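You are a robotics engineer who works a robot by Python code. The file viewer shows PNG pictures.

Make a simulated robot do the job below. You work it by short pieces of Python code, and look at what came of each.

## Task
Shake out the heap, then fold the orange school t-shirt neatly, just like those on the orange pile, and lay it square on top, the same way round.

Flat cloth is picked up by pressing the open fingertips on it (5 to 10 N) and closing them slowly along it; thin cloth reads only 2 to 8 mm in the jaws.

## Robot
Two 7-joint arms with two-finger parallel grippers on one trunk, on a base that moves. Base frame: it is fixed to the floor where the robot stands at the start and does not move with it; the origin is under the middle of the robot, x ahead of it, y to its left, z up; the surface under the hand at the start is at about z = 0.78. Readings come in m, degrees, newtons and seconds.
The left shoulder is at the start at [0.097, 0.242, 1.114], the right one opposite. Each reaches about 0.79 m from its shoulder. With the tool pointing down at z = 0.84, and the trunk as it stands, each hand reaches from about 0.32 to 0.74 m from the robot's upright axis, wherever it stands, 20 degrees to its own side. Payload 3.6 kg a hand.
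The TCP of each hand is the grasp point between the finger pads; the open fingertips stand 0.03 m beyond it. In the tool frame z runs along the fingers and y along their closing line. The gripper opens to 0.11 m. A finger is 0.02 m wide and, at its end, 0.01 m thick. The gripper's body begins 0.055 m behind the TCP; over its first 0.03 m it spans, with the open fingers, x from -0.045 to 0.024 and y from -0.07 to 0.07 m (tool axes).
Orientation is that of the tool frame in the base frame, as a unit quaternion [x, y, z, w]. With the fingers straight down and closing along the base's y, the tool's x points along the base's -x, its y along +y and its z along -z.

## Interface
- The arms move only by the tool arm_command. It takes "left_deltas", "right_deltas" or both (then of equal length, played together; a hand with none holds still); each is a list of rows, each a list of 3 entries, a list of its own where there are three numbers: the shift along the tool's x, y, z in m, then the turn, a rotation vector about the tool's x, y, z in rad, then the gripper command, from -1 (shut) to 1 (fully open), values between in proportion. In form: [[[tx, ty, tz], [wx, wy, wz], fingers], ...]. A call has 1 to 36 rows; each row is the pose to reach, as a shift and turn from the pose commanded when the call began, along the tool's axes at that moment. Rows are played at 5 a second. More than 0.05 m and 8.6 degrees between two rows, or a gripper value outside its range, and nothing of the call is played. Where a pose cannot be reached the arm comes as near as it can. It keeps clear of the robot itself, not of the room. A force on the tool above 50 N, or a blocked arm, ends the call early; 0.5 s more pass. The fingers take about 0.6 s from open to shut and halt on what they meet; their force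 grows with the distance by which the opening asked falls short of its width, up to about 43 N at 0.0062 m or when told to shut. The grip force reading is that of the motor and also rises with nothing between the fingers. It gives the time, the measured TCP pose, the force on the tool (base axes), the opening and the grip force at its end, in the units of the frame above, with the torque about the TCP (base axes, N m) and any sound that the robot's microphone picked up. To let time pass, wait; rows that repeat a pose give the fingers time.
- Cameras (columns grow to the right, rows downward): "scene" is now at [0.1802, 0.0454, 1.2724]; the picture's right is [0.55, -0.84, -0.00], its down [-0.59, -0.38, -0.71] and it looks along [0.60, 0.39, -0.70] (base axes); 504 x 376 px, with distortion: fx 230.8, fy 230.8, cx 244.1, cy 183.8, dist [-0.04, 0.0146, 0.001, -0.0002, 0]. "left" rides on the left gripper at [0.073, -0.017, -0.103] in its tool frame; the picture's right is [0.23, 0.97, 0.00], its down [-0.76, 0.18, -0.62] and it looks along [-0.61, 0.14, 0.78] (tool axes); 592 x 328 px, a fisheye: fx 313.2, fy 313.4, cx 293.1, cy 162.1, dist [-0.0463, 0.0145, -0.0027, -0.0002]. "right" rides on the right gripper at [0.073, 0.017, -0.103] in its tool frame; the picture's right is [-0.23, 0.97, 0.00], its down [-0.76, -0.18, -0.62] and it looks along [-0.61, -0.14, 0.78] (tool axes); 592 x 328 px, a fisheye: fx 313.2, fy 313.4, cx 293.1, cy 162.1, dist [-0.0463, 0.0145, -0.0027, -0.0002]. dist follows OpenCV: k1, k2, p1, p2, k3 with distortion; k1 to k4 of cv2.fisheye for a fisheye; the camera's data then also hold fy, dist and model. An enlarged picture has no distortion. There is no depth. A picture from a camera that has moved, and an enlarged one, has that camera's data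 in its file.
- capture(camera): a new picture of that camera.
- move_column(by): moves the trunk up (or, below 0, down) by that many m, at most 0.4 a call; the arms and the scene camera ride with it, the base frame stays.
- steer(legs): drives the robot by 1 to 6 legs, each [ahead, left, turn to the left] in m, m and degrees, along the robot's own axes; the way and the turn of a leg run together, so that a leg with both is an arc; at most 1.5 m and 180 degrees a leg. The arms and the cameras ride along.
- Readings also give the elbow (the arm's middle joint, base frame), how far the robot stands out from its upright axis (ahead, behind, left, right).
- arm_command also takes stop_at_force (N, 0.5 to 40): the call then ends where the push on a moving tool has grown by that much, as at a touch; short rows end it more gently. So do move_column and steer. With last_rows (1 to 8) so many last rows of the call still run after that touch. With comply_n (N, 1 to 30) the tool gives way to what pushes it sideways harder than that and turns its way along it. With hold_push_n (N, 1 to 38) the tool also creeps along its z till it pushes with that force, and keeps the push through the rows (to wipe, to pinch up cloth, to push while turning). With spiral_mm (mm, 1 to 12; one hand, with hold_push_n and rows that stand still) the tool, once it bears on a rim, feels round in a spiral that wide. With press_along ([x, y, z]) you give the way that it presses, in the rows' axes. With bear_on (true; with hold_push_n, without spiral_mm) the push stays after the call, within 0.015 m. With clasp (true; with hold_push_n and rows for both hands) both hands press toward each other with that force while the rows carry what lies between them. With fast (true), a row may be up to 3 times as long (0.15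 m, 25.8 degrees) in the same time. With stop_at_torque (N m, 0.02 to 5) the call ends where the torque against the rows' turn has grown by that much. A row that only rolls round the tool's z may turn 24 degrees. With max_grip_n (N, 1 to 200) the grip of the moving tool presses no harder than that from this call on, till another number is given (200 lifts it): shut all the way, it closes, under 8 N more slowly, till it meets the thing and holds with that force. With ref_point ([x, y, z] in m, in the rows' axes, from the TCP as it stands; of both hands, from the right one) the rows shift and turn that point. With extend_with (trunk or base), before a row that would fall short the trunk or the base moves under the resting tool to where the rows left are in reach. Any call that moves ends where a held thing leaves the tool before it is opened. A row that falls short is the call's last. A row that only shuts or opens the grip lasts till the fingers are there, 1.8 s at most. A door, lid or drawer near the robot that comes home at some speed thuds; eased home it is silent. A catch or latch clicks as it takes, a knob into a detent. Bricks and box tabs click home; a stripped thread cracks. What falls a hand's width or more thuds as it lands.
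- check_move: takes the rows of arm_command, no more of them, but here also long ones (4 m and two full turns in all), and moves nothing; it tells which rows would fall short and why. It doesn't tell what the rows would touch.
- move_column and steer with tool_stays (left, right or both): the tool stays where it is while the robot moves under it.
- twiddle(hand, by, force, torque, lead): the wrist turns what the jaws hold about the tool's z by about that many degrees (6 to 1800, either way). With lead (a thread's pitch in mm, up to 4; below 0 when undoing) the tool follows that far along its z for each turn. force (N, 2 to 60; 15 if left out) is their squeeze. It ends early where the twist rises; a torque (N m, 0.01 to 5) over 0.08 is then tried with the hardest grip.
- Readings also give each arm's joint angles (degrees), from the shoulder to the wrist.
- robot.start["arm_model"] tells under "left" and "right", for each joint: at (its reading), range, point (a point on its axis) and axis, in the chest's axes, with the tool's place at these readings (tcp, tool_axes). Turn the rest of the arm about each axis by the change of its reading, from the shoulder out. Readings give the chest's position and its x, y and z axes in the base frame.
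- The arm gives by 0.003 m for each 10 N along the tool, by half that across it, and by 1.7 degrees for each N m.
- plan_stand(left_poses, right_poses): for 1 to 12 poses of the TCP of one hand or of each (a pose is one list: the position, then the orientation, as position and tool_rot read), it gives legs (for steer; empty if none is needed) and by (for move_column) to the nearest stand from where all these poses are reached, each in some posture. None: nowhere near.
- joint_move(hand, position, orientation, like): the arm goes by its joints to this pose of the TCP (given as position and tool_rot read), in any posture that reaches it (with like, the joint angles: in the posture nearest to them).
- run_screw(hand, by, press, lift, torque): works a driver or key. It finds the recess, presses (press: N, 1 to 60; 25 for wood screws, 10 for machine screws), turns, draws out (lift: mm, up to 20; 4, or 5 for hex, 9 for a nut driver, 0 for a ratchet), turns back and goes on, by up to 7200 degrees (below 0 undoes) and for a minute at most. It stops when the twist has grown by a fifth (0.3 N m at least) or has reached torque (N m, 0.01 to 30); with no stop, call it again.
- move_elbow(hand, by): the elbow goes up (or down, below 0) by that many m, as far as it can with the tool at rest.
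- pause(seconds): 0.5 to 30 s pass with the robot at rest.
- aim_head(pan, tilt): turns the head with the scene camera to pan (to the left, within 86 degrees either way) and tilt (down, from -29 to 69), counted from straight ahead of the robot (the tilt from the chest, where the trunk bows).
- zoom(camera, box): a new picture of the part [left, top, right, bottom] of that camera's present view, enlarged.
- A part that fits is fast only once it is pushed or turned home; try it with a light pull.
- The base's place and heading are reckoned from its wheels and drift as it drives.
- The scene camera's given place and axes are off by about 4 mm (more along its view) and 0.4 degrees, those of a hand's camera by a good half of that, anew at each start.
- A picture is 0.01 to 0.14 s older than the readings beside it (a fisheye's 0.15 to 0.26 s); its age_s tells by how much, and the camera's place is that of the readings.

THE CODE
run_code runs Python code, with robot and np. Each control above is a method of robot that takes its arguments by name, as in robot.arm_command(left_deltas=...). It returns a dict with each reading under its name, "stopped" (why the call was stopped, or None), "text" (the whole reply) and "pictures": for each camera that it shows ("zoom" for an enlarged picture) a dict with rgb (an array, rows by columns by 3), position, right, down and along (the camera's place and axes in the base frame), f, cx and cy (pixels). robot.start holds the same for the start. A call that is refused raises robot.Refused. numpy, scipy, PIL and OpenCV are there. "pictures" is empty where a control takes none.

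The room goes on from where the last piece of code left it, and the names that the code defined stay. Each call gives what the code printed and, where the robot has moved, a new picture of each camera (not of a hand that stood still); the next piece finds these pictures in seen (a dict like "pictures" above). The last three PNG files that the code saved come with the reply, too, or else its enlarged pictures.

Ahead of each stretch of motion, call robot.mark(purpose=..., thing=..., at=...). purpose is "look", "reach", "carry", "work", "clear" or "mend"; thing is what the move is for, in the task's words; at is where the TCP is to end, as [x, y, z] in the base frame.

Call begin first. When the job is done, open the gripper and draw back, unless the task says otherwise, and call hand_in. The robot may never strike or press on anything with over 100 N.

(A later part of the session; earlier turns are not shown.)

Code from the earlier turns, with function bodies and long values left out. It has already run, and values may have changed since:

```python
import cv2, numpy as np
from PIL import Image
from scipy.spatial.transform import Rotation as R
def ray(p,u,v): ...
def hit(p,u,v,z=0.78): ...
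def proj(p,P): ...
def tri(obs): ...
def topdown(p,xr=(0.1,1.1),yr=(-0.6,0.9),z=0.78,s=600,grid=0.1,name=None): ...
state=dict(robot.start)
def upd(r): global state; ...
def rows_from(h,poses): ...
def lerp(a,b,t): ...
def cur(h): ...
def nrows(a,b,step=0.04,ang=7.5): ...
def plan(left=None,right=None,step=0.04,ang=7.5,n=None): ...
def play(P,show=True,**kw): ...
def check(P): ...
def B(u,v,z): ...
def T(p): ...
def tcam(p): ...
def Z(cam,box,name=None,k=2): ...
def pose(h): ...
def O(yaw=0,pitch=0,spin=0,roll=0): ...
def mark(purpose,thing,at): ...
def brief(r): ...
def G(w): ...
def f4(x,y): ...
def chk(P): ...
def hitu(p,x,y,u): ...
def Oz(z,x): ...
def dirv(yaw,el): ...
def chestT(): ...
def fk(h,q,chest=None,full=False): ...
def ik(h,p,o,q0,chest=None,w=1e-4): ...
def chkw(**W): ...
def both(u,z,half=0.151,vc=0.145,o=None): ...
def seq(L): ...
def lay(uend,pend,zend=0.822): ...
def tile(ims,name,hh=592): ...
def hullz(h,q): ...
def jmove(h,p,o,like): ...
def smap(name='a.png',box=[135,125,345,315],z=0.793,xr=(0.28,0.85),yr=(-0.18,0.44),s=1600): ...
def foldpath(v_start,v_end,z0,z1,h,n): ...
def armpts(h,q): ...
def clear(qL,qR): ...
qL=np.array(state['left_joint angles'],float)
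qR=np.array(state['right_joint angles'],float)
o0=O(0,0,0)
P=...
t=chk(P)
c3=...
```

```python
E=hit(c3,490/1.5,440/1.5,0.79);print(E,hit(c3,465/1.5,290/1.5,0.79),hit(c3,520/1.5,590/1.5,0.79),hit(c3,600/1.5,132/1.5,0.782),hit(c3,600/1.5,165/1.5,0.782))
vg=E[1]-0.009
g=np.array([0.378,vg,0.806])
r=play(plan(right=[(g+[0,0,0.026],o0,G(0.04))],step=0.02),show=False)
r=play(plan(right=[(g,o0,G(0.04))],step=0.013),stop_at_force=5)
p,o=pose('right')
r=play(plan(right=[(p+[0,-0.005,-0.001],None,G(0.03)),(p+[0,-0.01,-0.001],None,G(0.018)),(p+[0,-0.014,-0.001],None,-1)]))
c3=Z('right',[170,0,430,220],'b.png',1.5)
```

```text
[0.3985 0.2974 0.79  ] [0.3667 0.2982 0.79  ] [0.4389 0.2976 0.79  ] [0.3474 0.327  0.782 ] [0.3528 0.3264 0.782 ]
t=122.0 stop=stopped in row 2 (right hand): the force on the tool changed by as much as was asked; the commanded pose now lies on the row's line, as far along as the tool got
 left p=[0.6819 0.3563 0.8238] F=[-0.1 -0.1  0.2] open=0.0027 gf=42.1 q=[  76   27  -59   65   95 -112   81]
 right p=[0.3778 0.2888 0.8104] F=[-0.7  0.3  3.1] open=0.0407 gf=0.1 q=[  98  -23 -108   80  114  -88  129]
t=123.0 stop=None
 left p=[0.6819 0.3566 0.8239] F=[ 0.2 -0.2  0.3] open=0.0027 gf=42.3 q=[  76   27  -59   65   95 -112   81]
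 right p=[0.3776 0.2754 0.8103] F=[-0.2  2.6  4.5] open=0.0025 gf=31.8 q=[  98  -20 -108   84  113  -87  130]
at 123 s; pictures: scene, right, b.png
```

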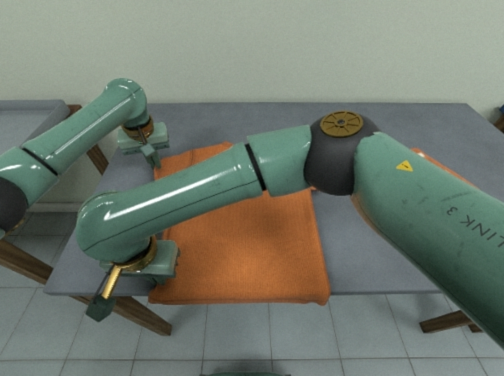

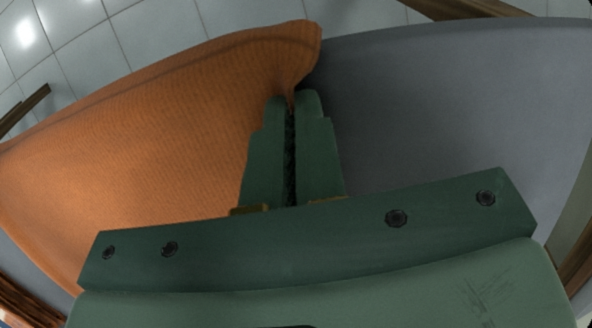

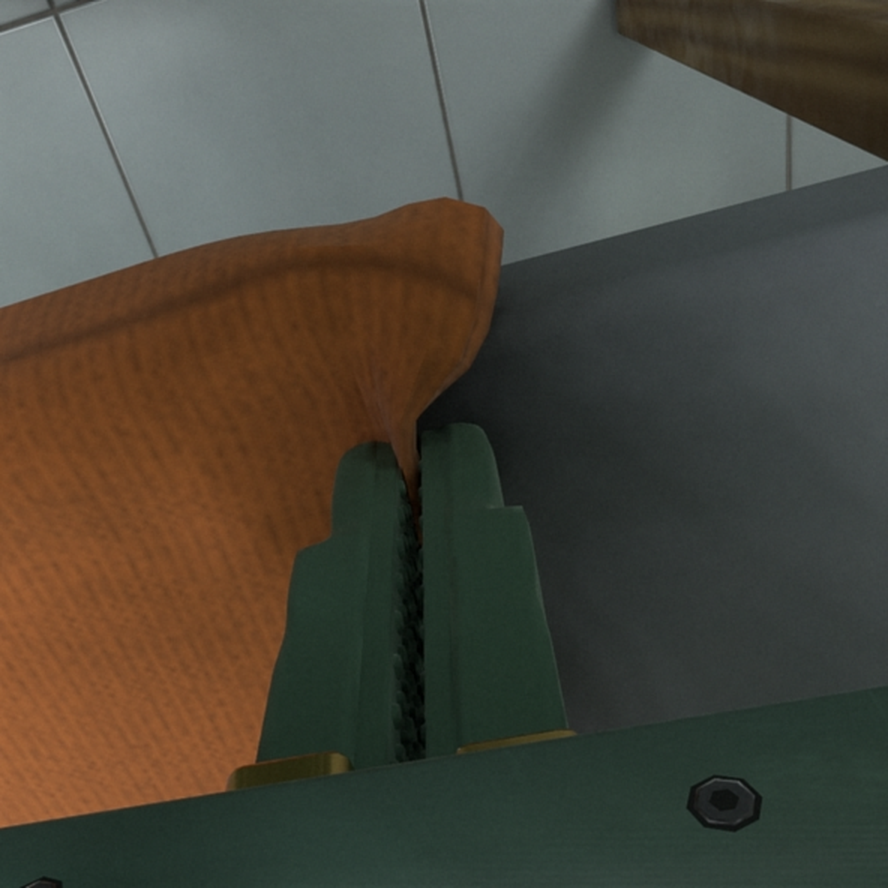

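```python
def tip(h):
    p,o=pose(h); return p+o.apply([0,0,0.03])
def arc(h,tip1,o1,hh,n,g=-1,du=0):
    t0=tip(h); o0_=pose(h)[1]; out=[]
    for i in range(1,n+1):
        th=np.pi*i/n; c=(1-np.cos(th))/2
        t_=t0+(np.array(tip1)-t0)*c+np.array([du*np.sin(th),0,hh*np.sin(th)])
        o=o0_*R.from_rotvec((o0_.inv()*o1).as_rotvec()*(i/n))
        out.append((t_-o.apply([0,0,0.03]),o,g))
    return out
print(tip('left'),tip('right'))
P={'left':arc('left',[0.686,0.072,0.806],O(-15,22,0),0.105,18),'right':arc('right',[0.378,0.155,0.802],O(0,0,0,25),0.045,18)}
t=chk(P);print(t[:600])
if 'every row' in t:
    mark('work','orange t-shirt: fold the left side in',P['left'][-1][0])
    r=play(P)
```

```text
[0.6844 0.3572 0.794 ] [0.3777 0.2754 0.7803]
every row is in reach
t=128.4 stop=None
 left p=[0.6756 0.0753 0.8341] F=[-0.2  0.2  0.1] open=0.0027 gf=42.2 q=[ 78  -1 -69  62  73 -95  71]
 right p=[0.3772 0.1402 0.8276] F=[ 0.4 -0.1  0.2] open=0.0025 gf=31.7 q=[  92   21 -104  126   81  -68  130]
at 128 s; pictures: scene, right, left
```

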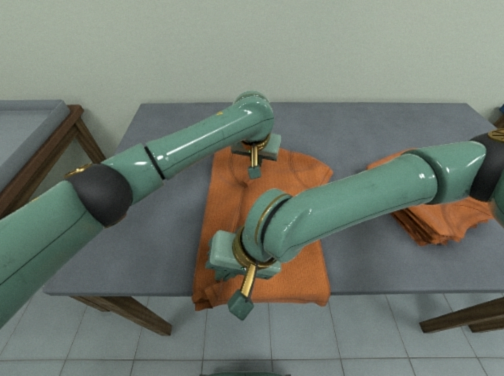

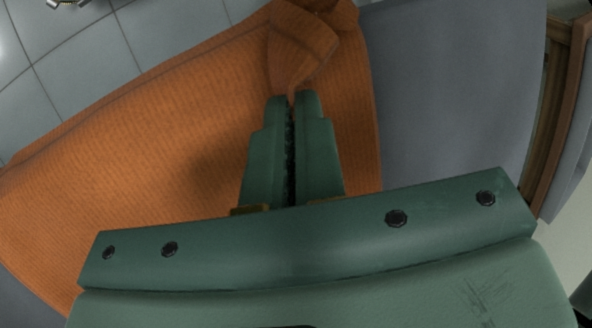

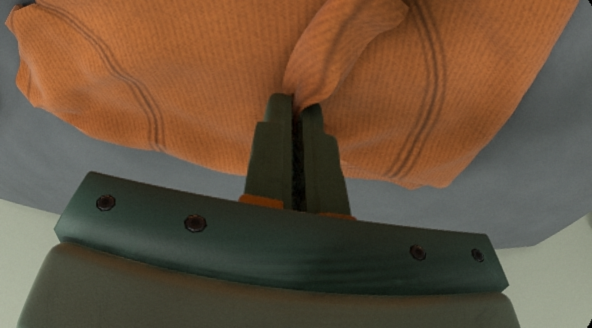

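```python
full=smap(z=0.795)
l3=Z('left',[250,0,590,220],'b.png',1.6)
c3=Z('right',[200,0,420,200],'c.png',1.5)
```

```text
at 128 s; pictures: a.png, b.png, c.png
```

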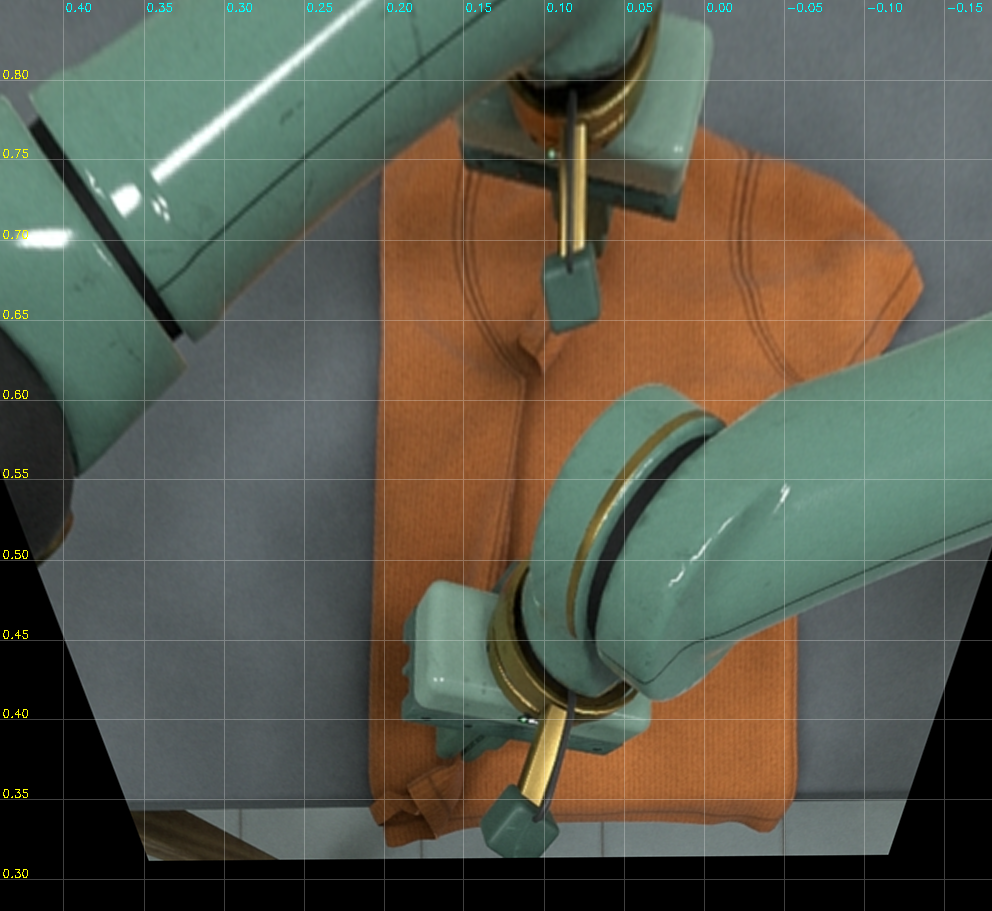

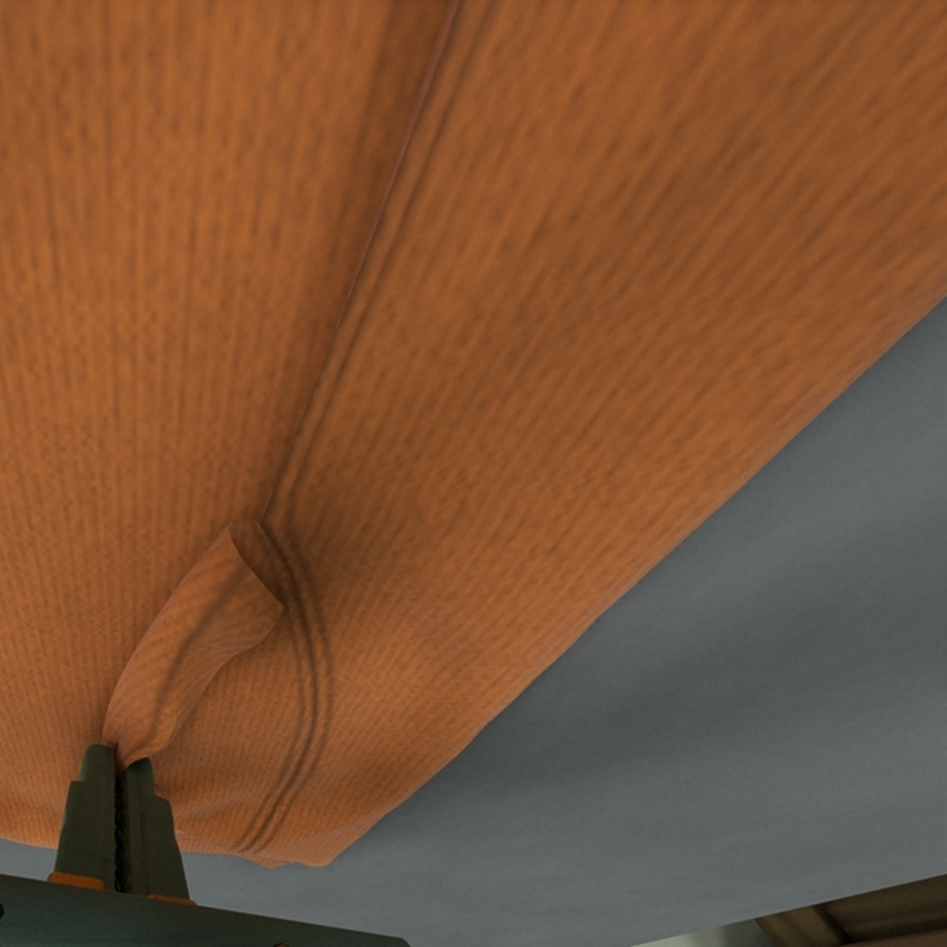

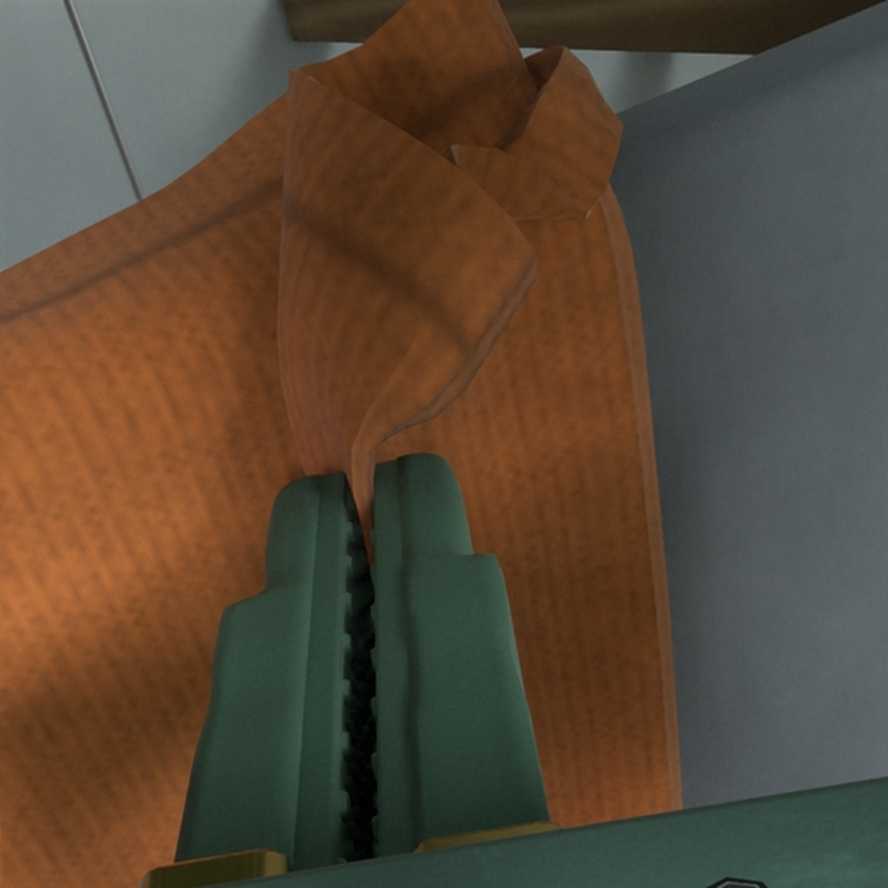

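```python
def totip(t_,o,g): return (np.array(t_)-o.apply([0,0,0.03]),o,g)
for rl in (35,28,20):
    P=plan(left=[totip([0.686,0.074,0.812],O(-15,28,0,rl),-1)],right=[totip([0.378,0.155,0.812],O(0,0,0,52),-1)],ang=6)
    t=chk(P);print(rl,t[:300])
    if 'every row' in t: break
a,e=ik('left',P['left'][-1][0],P['left'][-1][1],np.array(state['left_joint angles'],float)); b,e2=ik('right',P['right'][-1][0],P['right'][-1][1],np.array(state['right_joint angles'],float))
cl=clear(a,b);print(cl,hullz('right',b),hullz('left',a))
if 'every row' in t and cl[0]>0.135:
    r=play(P)
    l3=Z('left',[200,0,500,220],'b.png',1.5)
    c3=Z('right',[200,0,420,200],'c.png',1.5)
```

```text
35 every row is in reach
(np.float64(0.151), array([0.4934, 0.0778, 0.9968]), array([0.378 , 0.0203, 0.9172])) (array([0.378 , 0.1314, 0.8305]), array([0.378 , 0.1335, 0.7844])) (array([0.6701, 0.0607, 0.8338]), array([0.6874, 0.0441, 0.7944]))
t=130.1 stop=None
 left p=[0.6705 0.0603 0.8335] F=[0.1 0.3 0.6] open=0.0025 gf=41.8 q=[  81  -23  -82   36   59 -111   90]
 right p=[0.3788 0.132  0.8305] F=[ 0.7 -0.5  0.2] open=0.0025 gf=31.4 q=[ 75  38 -98 129  60 -38 108]
at 130 s; pictures: scene, right, left, b.png, c.png
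```

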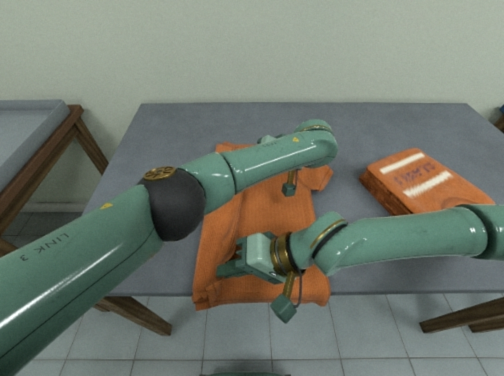

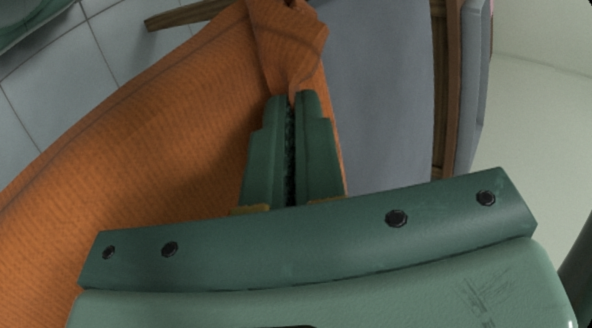

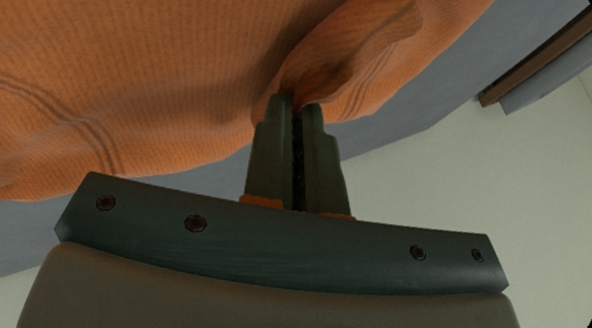

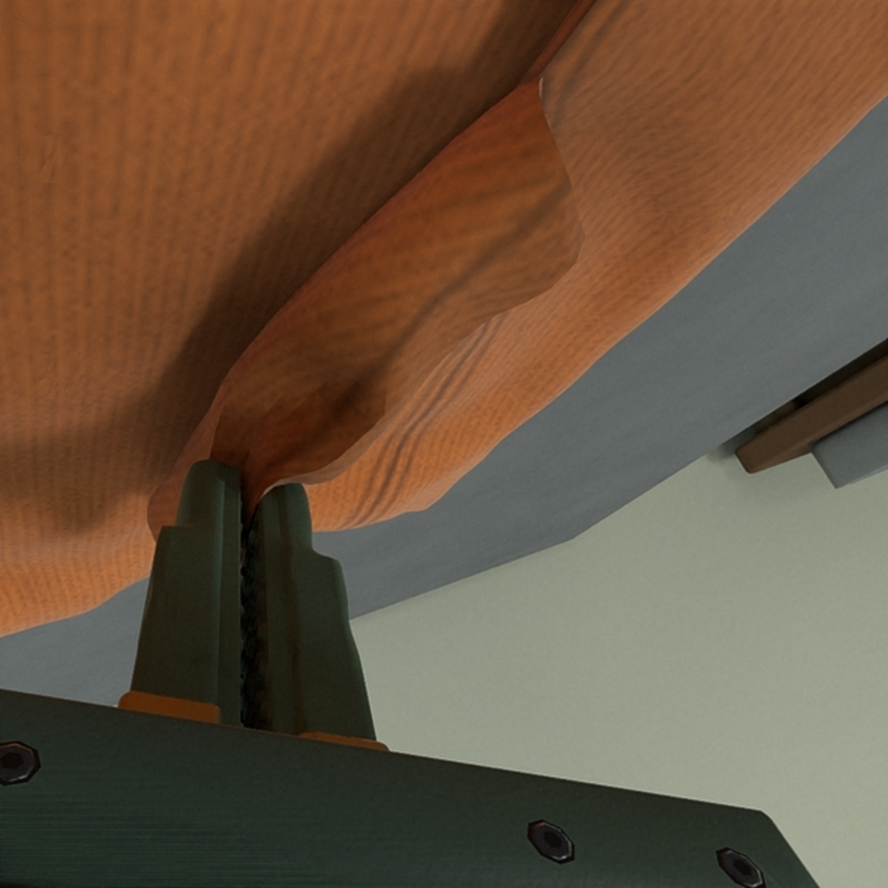

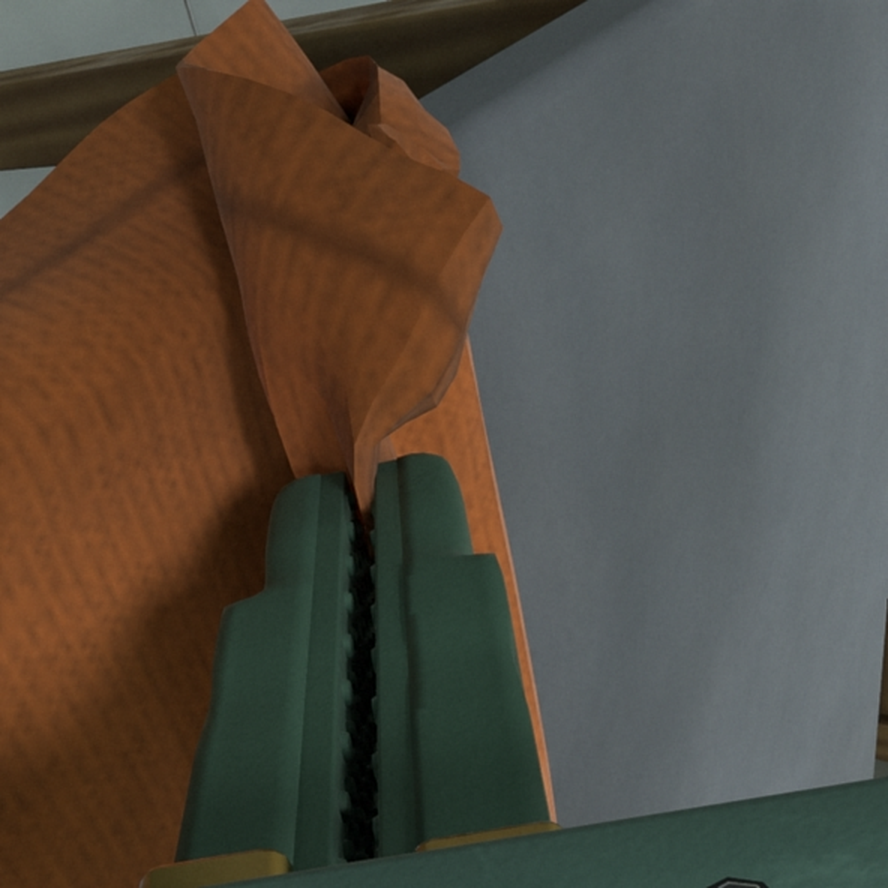

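```python
pl,ol=pose('left');pr_,or_=pose('right')
WL=[(pl+[0,0,0.002],ol,G(0.018)),totip([0.682,0.035,0.814],O(-15,28,0,10),G(0.018)),totip([0.67,0.04,0.87],O(-10,25,0,0),G(0.03)),totip([0.60,0.22,0.93],O(0,15,0,0),G(0.04))]
WR=[(pr_+[0,0.002,0.003],or_,G(0.018)),totip([0.372,0.11,0.812],O(0,0,0,40),G(0.018)),totip([0.38,0.08,0.86],O(0,0,0,25),G(0.03)),totip([0.50,-0.10,0.90],O(0,0,0,0),G(0.04))]
P=plan(left=WL,right=WR,step=[0.02,0.015,0.03,0.045],ang=7)
t=chk(P);print(len(P['left']),t[:500])
if 'every row' in t:
    mark('clear','orange t-shirt, left fold',WL[-1][0])
    r=play(P)
    full=smap(z=0.795)
    Image.fromarray(full['rgb']).resize((1008,752),Image.LANCZOS).save('b.png')
```

```text
13 every row is in reach
t=133.4 stop=None
 left p=[0.5916 0.2192 0.9596] F=[ 0.2 -0.1 -0.1] open=0.0407 gf=0.1 q=[  89   27  -67  101  113 -130  113]
 right p=[ 0.501  -0.0998  0.9295] F=[-0.1  0.1  0. ] open=0.0405 gf=0.0 q=[ 118   49 -108  117  126  -96   96]
at 133 s; pictures: scene, right, left, a.png, b.png
```

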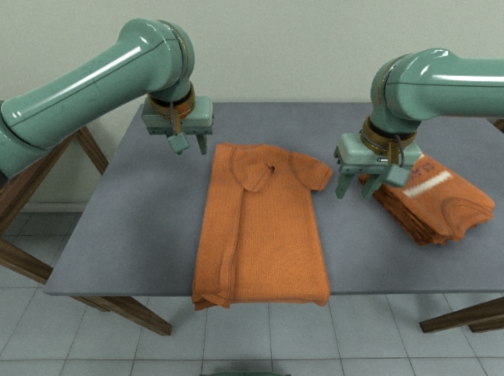

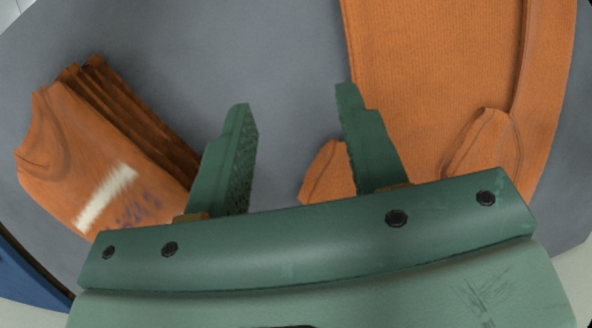

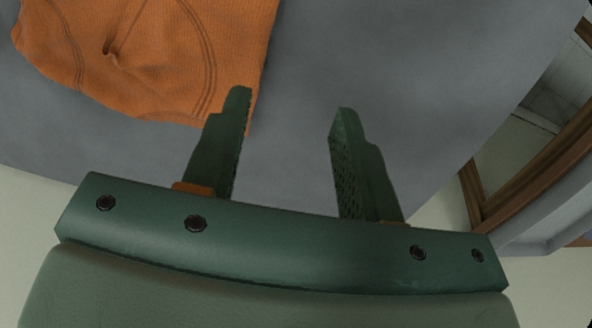

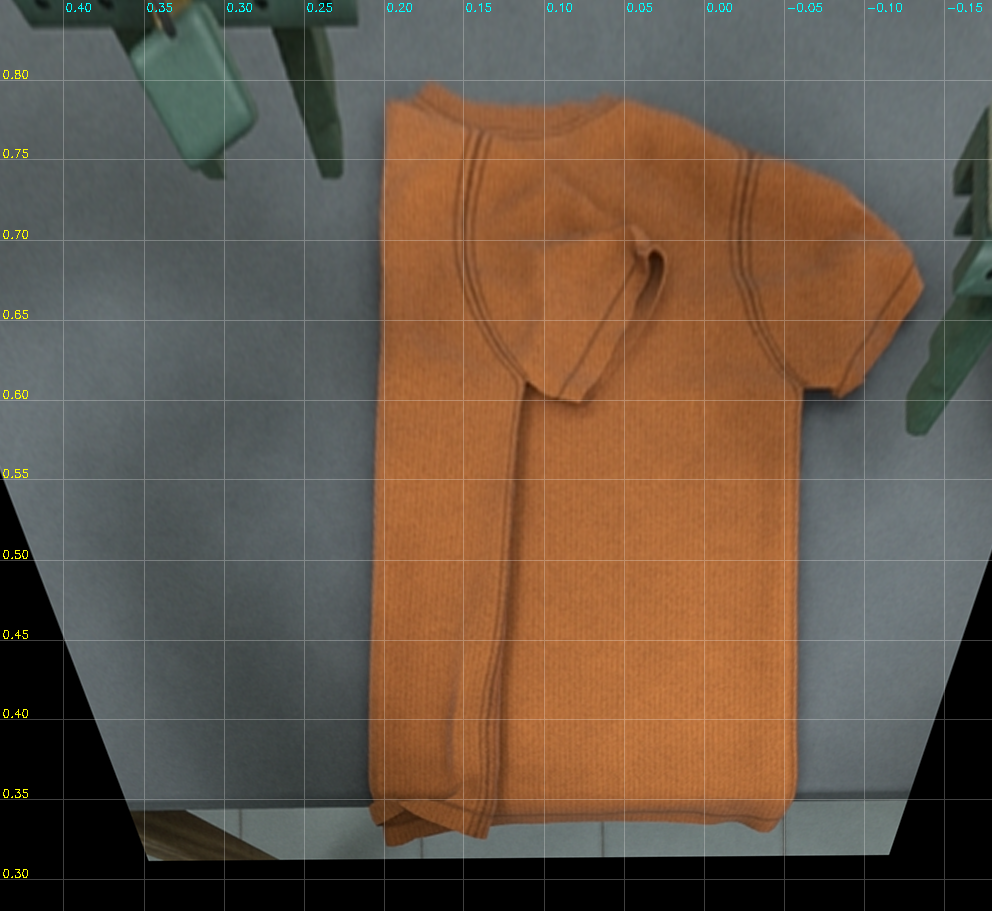

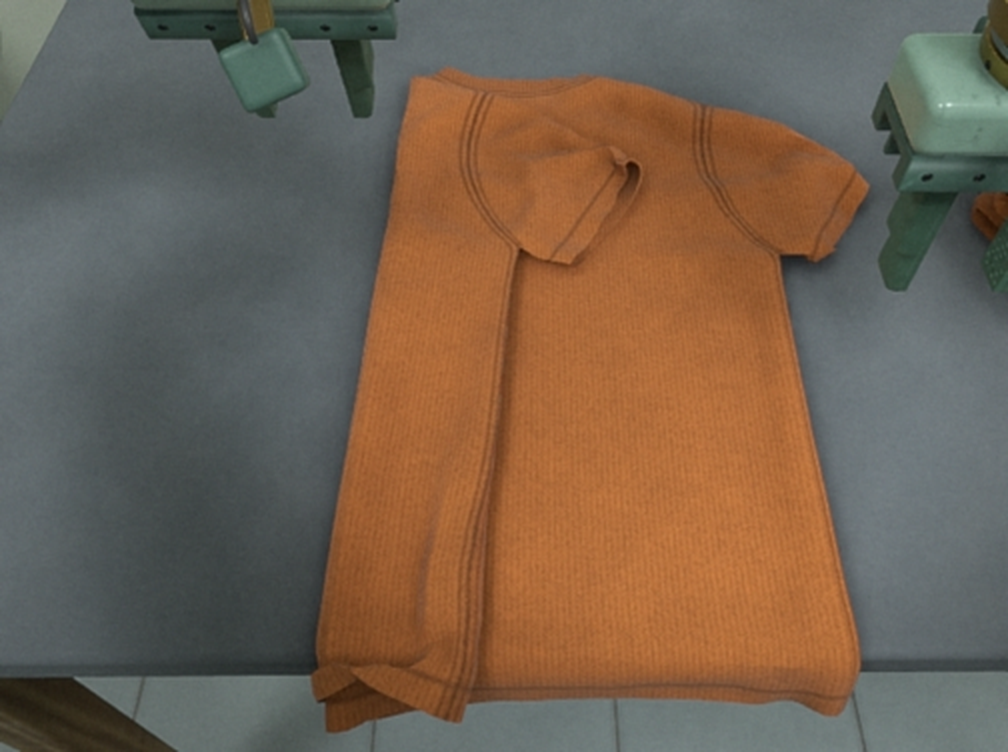

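```python
oRc=O(-25,5,0)
P=plan(left=[([0.47,0.10,0.92],O(0,5,0),G(0.04)),([0.385,-0.05,0.86],o0,G(0.04))],right=[([0.60,-0.12,0.91],O(-15,5,0),G(0.04)),([0.655,-0.115,0.865],oRc,G(0.04))],step=0.04)
t=chk(P);print(len(P['left']),t[:500])
a,e=ik('left',P['left'][-1][0],P['left'][-1][1],np.array([100,-20,-100,83,120,-90,130.])); b,e2=ik('right',P['right'][-1][0],P['right'][-1][1],np.array(state['right_joint angles'],float))
cl=clear(a,b);print(cl)
if 'every row' in t and cl[0]>0.135:
    mark('reach','orange t-shirt, right cuff and right side',[0.655,-0.115,0.813])
    r=play(P)
    c3=Z('right',[170,0,430,220],'a.png',1.5)
    l3=Z('left',[170,0,430,220],'b.png',1.5)
```

```text
10 every row is in reach
(np.float64(0.198), array([ 0.385 , -0.05  ,  0.9641]), array([ 0.581 , -0.0805,  0.9612]))
t=135.9 stop=None
 left p=[ 0.3845 -0.0501  0.8613] F=[0.1 0.3 0.2] open=0.0407 gf=0.1 q=[  83  -16  -86   88  113 -121  143]
 right p=[ 0.6557 -0.114   0.8662] F=[-0.1  0.3  0.1] open=0.0405 gf=0.1 q=[ 107   33 -108   78  117  -87   96]
at 136 s; pictures: scene, right, left, a.png, b.png
```

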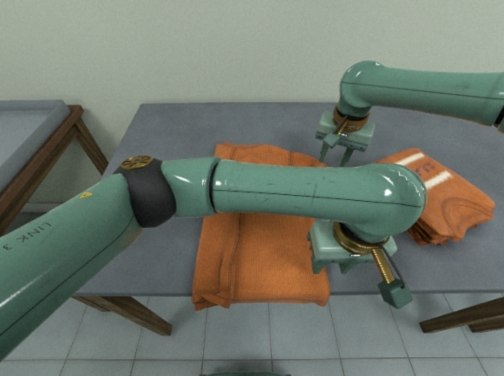

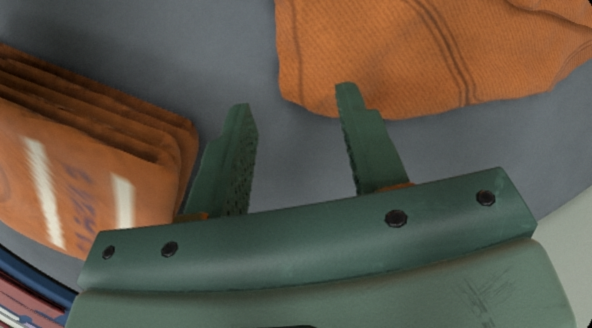

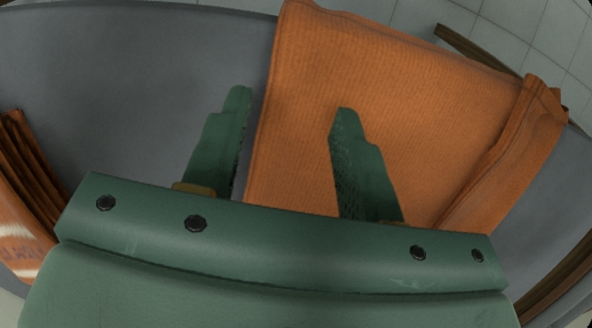

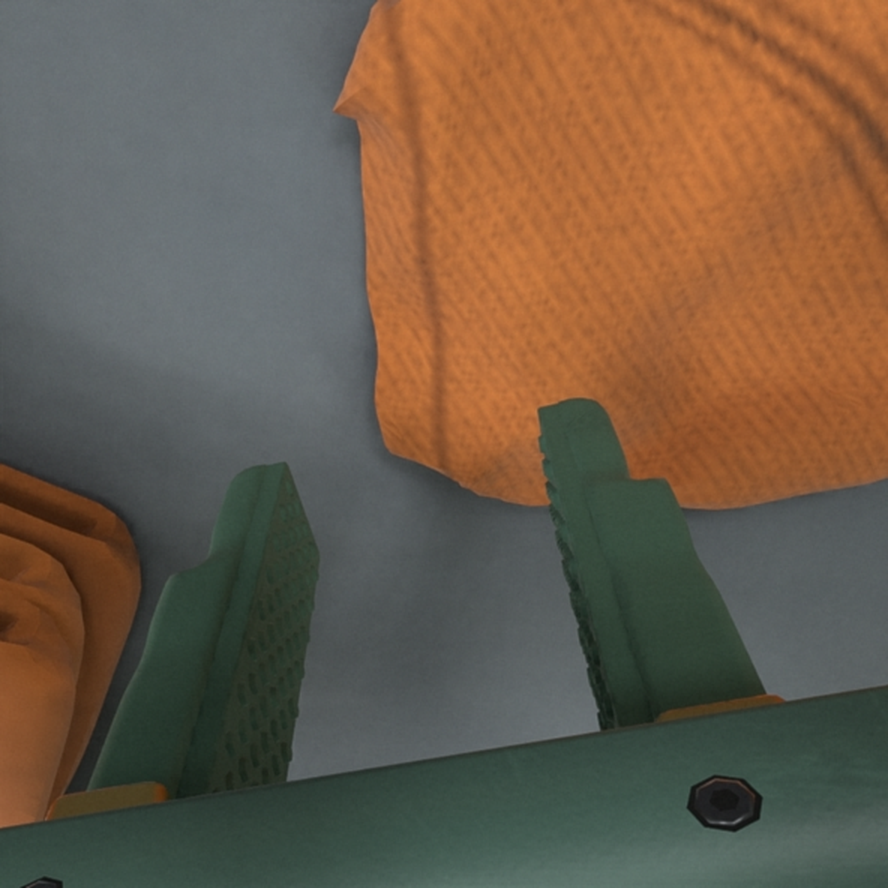

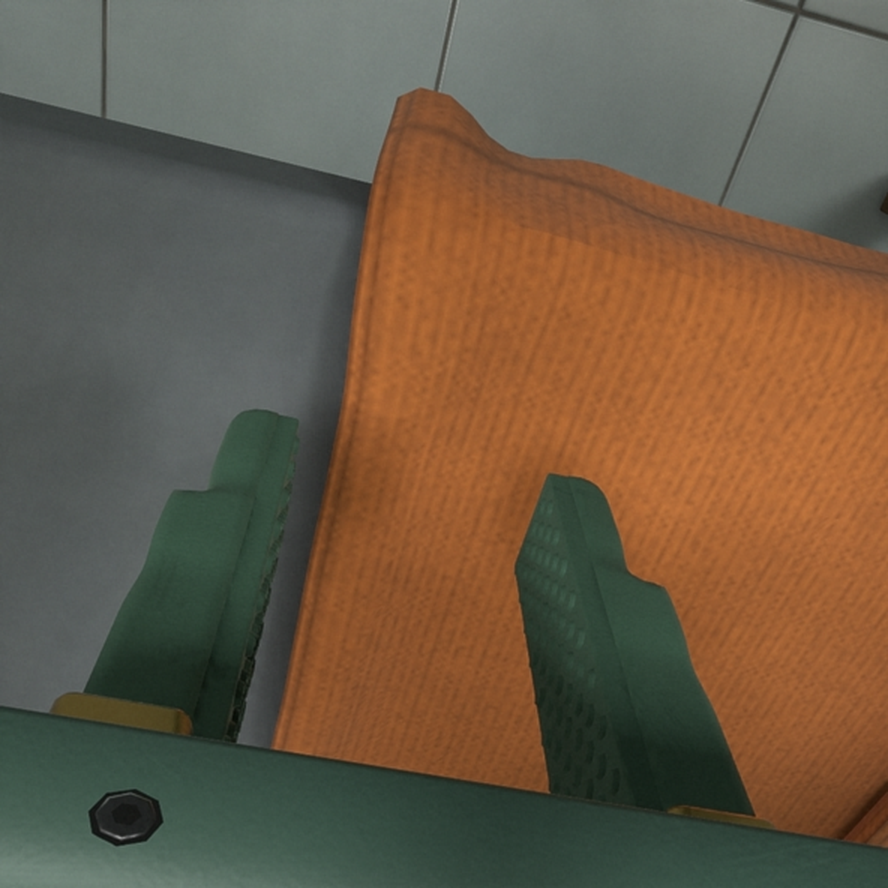

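```python
Ec=hit(c3,377/1.5,370/1.5,0.79);Ec2=hit(c3,390/1.5,452/1.5,0.79);Eh=hit(l3,352/1.5,330/1.5,0.79);print(Ec,Ec2,hit(c3,366/1.5,230/1.5,0.79),Eh)
ny=oRc.apply([0,1,0]);ny[2]=0
gR=Ec+0.009*ny-0.03*oRc.apply([0,0,1]);gR[2]=0.806
gL=np.array([0.374,Eh[1]+0.009,0.806]);print(gR,gL)
r=play(plan(left=[(gL+[0,0,0.022],o0,G(0.04))],right=[(gR+[0,0,0.022],oRc,G(0.04))],step=0.02),show=False)
r=play(plan(right=[(gR,oRc,G(0.04))],step=0.011),stop_at_force=5)
r=play(plan(left=[(gL,o0,G(0.04))],step=0.011),stop_at_force=5)
pl,ol=pose('left');pr_,or_=pose('right')
dz=np.array([0,0,-0.001]);yv=np.array([0,1,0.])
r=play(plan(left=[(pl+0.005*yv+dz,None,G(0.03)),(pl+0.010*yv+dz,None,G(0.018)),(pl+0.014*yv+dz,None,-1)],right=[(pr_+0.004*ny+dz,None,G(0.03)),(pr_+0.008*ny+dz,None,G(0.018)),(pr_+0.012*ny+dz,None,-1)]))
c3=Z('right',[170,0,430,220],'a.png',1.2)
l3=Z('left',[170,0,430,220],'b.png',1.2)
```

```text
[ 0.6549 -0.1204  0.79  ] [ 0.6719 -0.1307  0.79  ] [ 0.632  -0.1041  0.79  ] [ 0.375  -0.0663  0.79  ]
[ 0.6563 -0.1111  0.806 ] [ 0.374  -0.0573  0.806 ]
t=138.2 stop=stopped in row 2 (right hand): the force on the tool changed by as much as was asked; the commanded pose now lies on the row's line, as far along as the tool got
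 left p=[ 0.3741 -0.0572  0.8283] F=[-0.1  0.  -0.3] open=0.0407 gf=0.1 q=[  79  -17  -89   86  107 -118  141]
 right p=[ 0.6569 -0.1113  0.8147] F=[0.4 0.1 2.3] open=0.0405 gf=0.0 q=[ 100   31 -108   75  112  -82   94]
t=139.7 stop=stopped in row 3 (left hand): the force on the tool changed by as much as was asked; the commanded pose now lies on the row's line, as far along as the tool got
 left p=[ 0.3742 -0.0577  0.8144] F=[0.7 0.1 1.9] open=0.0407 gf=0.1 q=[  77  -17  -90   85  104 -117  140]
 right p=[ 0.657  -0.1113  0.8148] F=[0.  0.3 2.1] open=0.0405 gf=0.2 q=[ 101   31 -108   75  112  -82   94]
t=140.6 stop=None
 left p=[ 0.374  -0.0443  0.8142] F=[-0.3 -2.2  4.1] open=0.0023 gf=31.2 q=[  78  -14  -90   88  105 -117  140]
 right p=[ 0.6611 -0.1009  0.815 ] F=[-0.3 -1.2  2.2] open=0.0031 gf=21.2 q=[ 100   29 -108   73  112  -82   94]
at 141 s; pictures: scene, right, left, a.png, b.png
```

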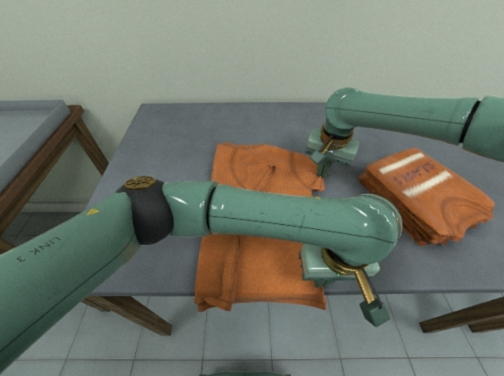

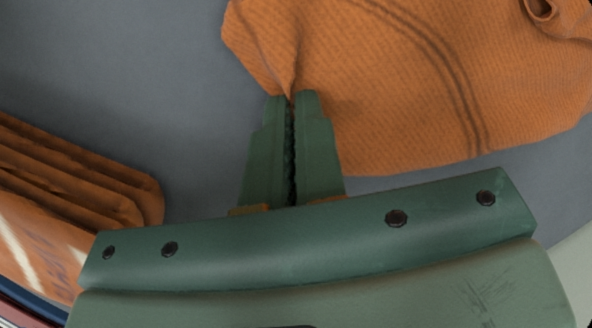

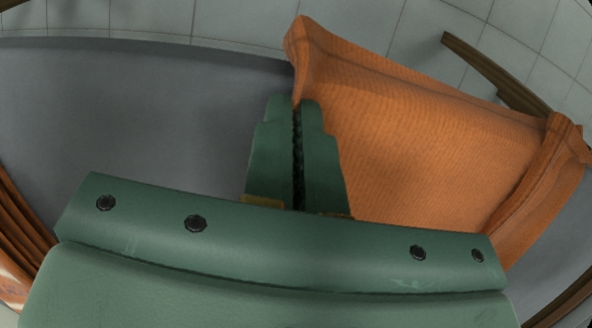

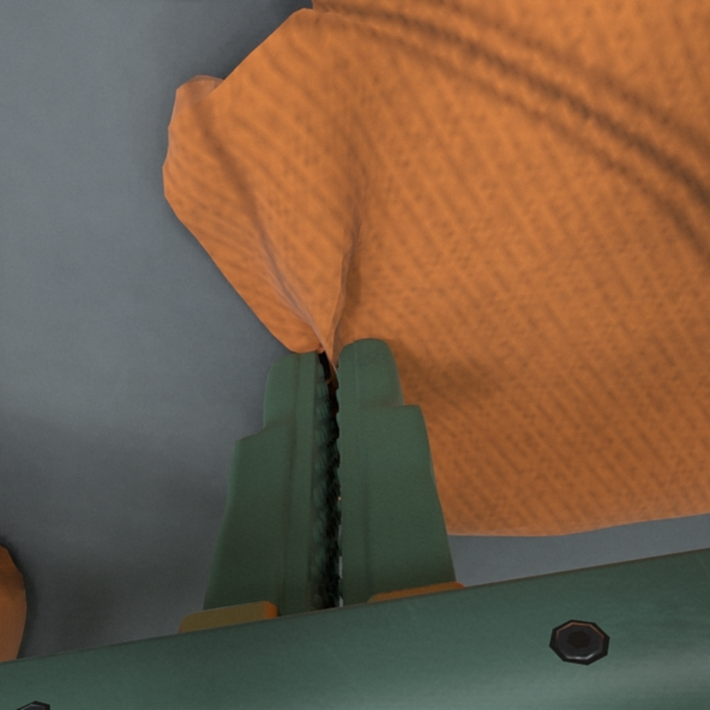

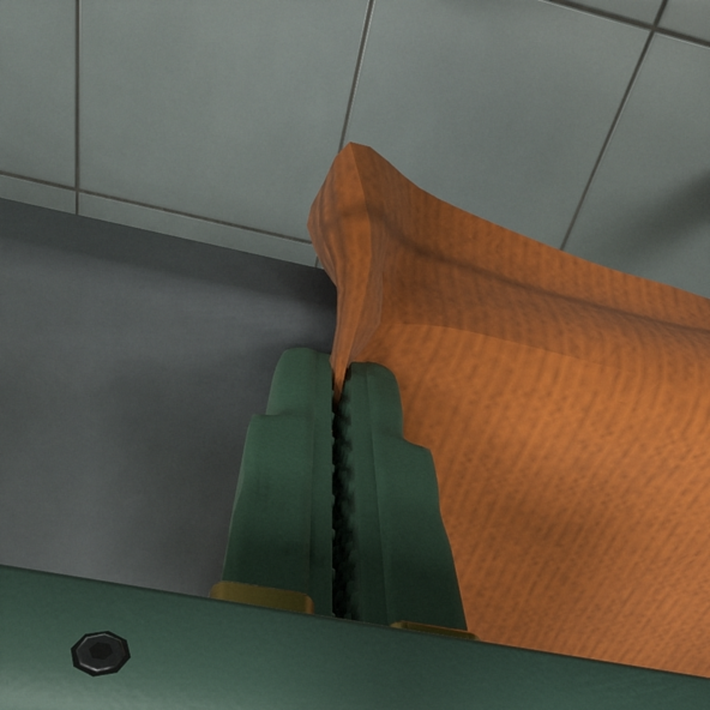

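```python
full=smap(z=0.795)
f1=Z('scene',[290,235,360,315],None); f2=Z('scene',[295,135,355,195],None)
ims=[]
for f,h in((f1,'left'),(f2,'right')):
    im=f['rgb'].copy(); p,o=pose(h)
    for off in ([0.01,0,0.03],[-0.01,0,0.03],[0.024,0.07,-0.055],[0.024,-0.07,-0.055],[-0.045,0.07,-0.055]):
        x,y=proj(f,p+o.apply(off))[0]; cv2.circle(im,(int(x),int(y)),3,(255,0,255),-1)
    ims.append(im)
tile(ims,'b.png',600)
print(tip('left'),tip('right'))
```

```text
[ 0.374  -0.0445  0.7842] [ 0.6636 -0.102   0.7851]
at 142 s; pictures: a.png, b.png
```

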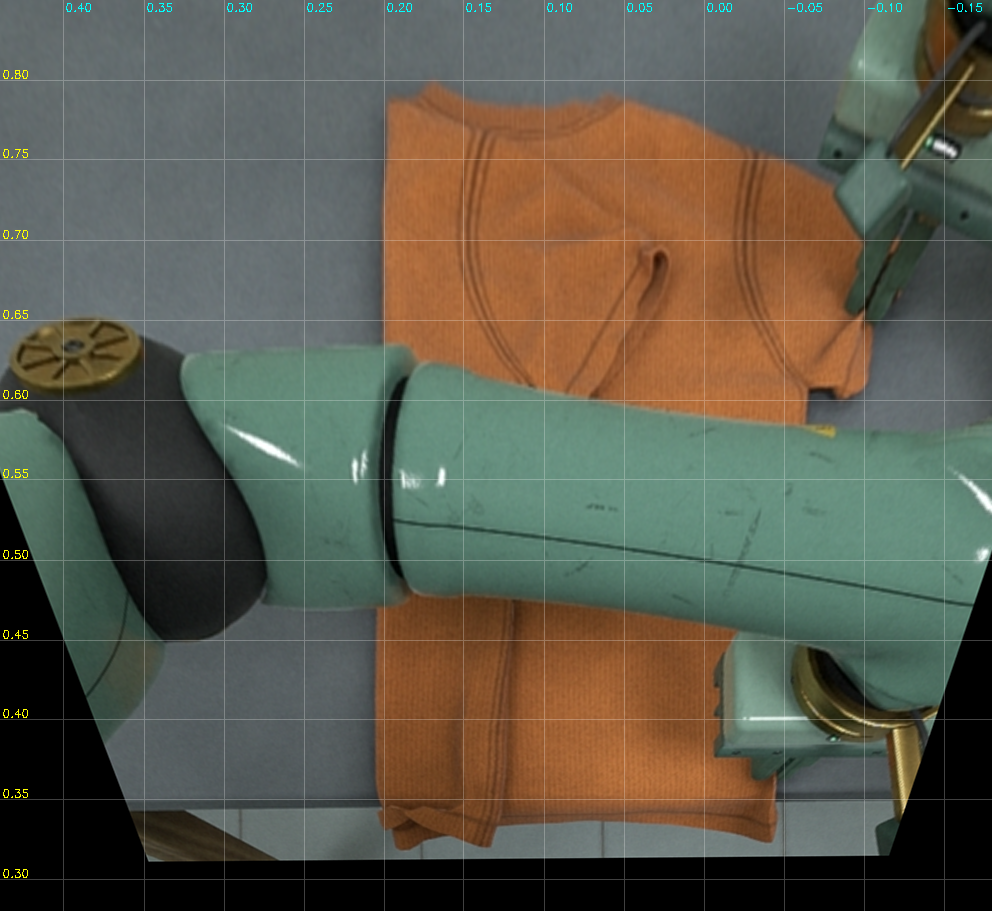

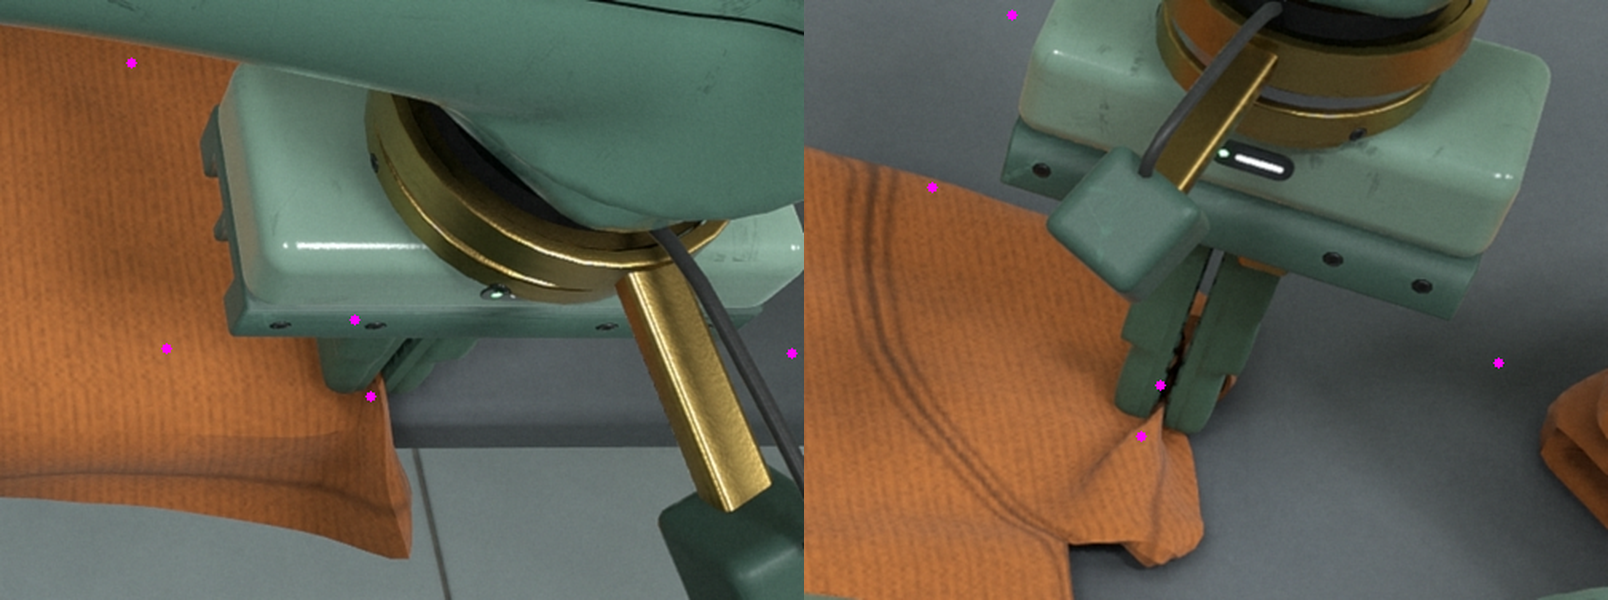

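```python
P={'right':arc('right',[0.664,0.098,0.818],O(18,25,0,-35),0.09,18),'left':arc('left',[0.374,0.0665,0.811],O(0,0,0,-50),0.04,18)}
t=chk(P);print(t[:600])
a=np.array(state['left_joint angles'],float);b=np.array(state['right_joint angles'],float);m=1
for i in range(2,18,3):
    a,e=ik('left',P['left'][i][0],P['left'][i][1],a); b,e2=ik('right',P['right'][i][0],P['right'][i][1],b); m=min(m,clear(a,b)[0])
print(m)
if 'every row' in t and m>0.135:
    mark('work','orange t-shirt: fold the right side in',P['right'][-1][0])
    r=play(P)
    full=smap(z=0.797)
    c3=Z('right',[60,0,400,220],'b.png',1.5)
    l3=Z('left',[170,0,430,220],'c.png',1.5)
```

```text
every row is in reach
0.16
t=145.6 stop=None
 left p=[0.3746 0.0903 0.8294] F=[-0.4  0.4 -0.5] open=0.0023 gf=31.6 q=[ 42  34 -62 130  77 -71  93]
 right p=[0.6487 0.1114 0.8387] F=[-0.3  0.1 -0.3] open=0.0027 gf=43.2 q=[ 103  -12 -120   62   98 -101  104]
at 146 s; pictures: scene, right, left, a.png, b.png, c.png
```

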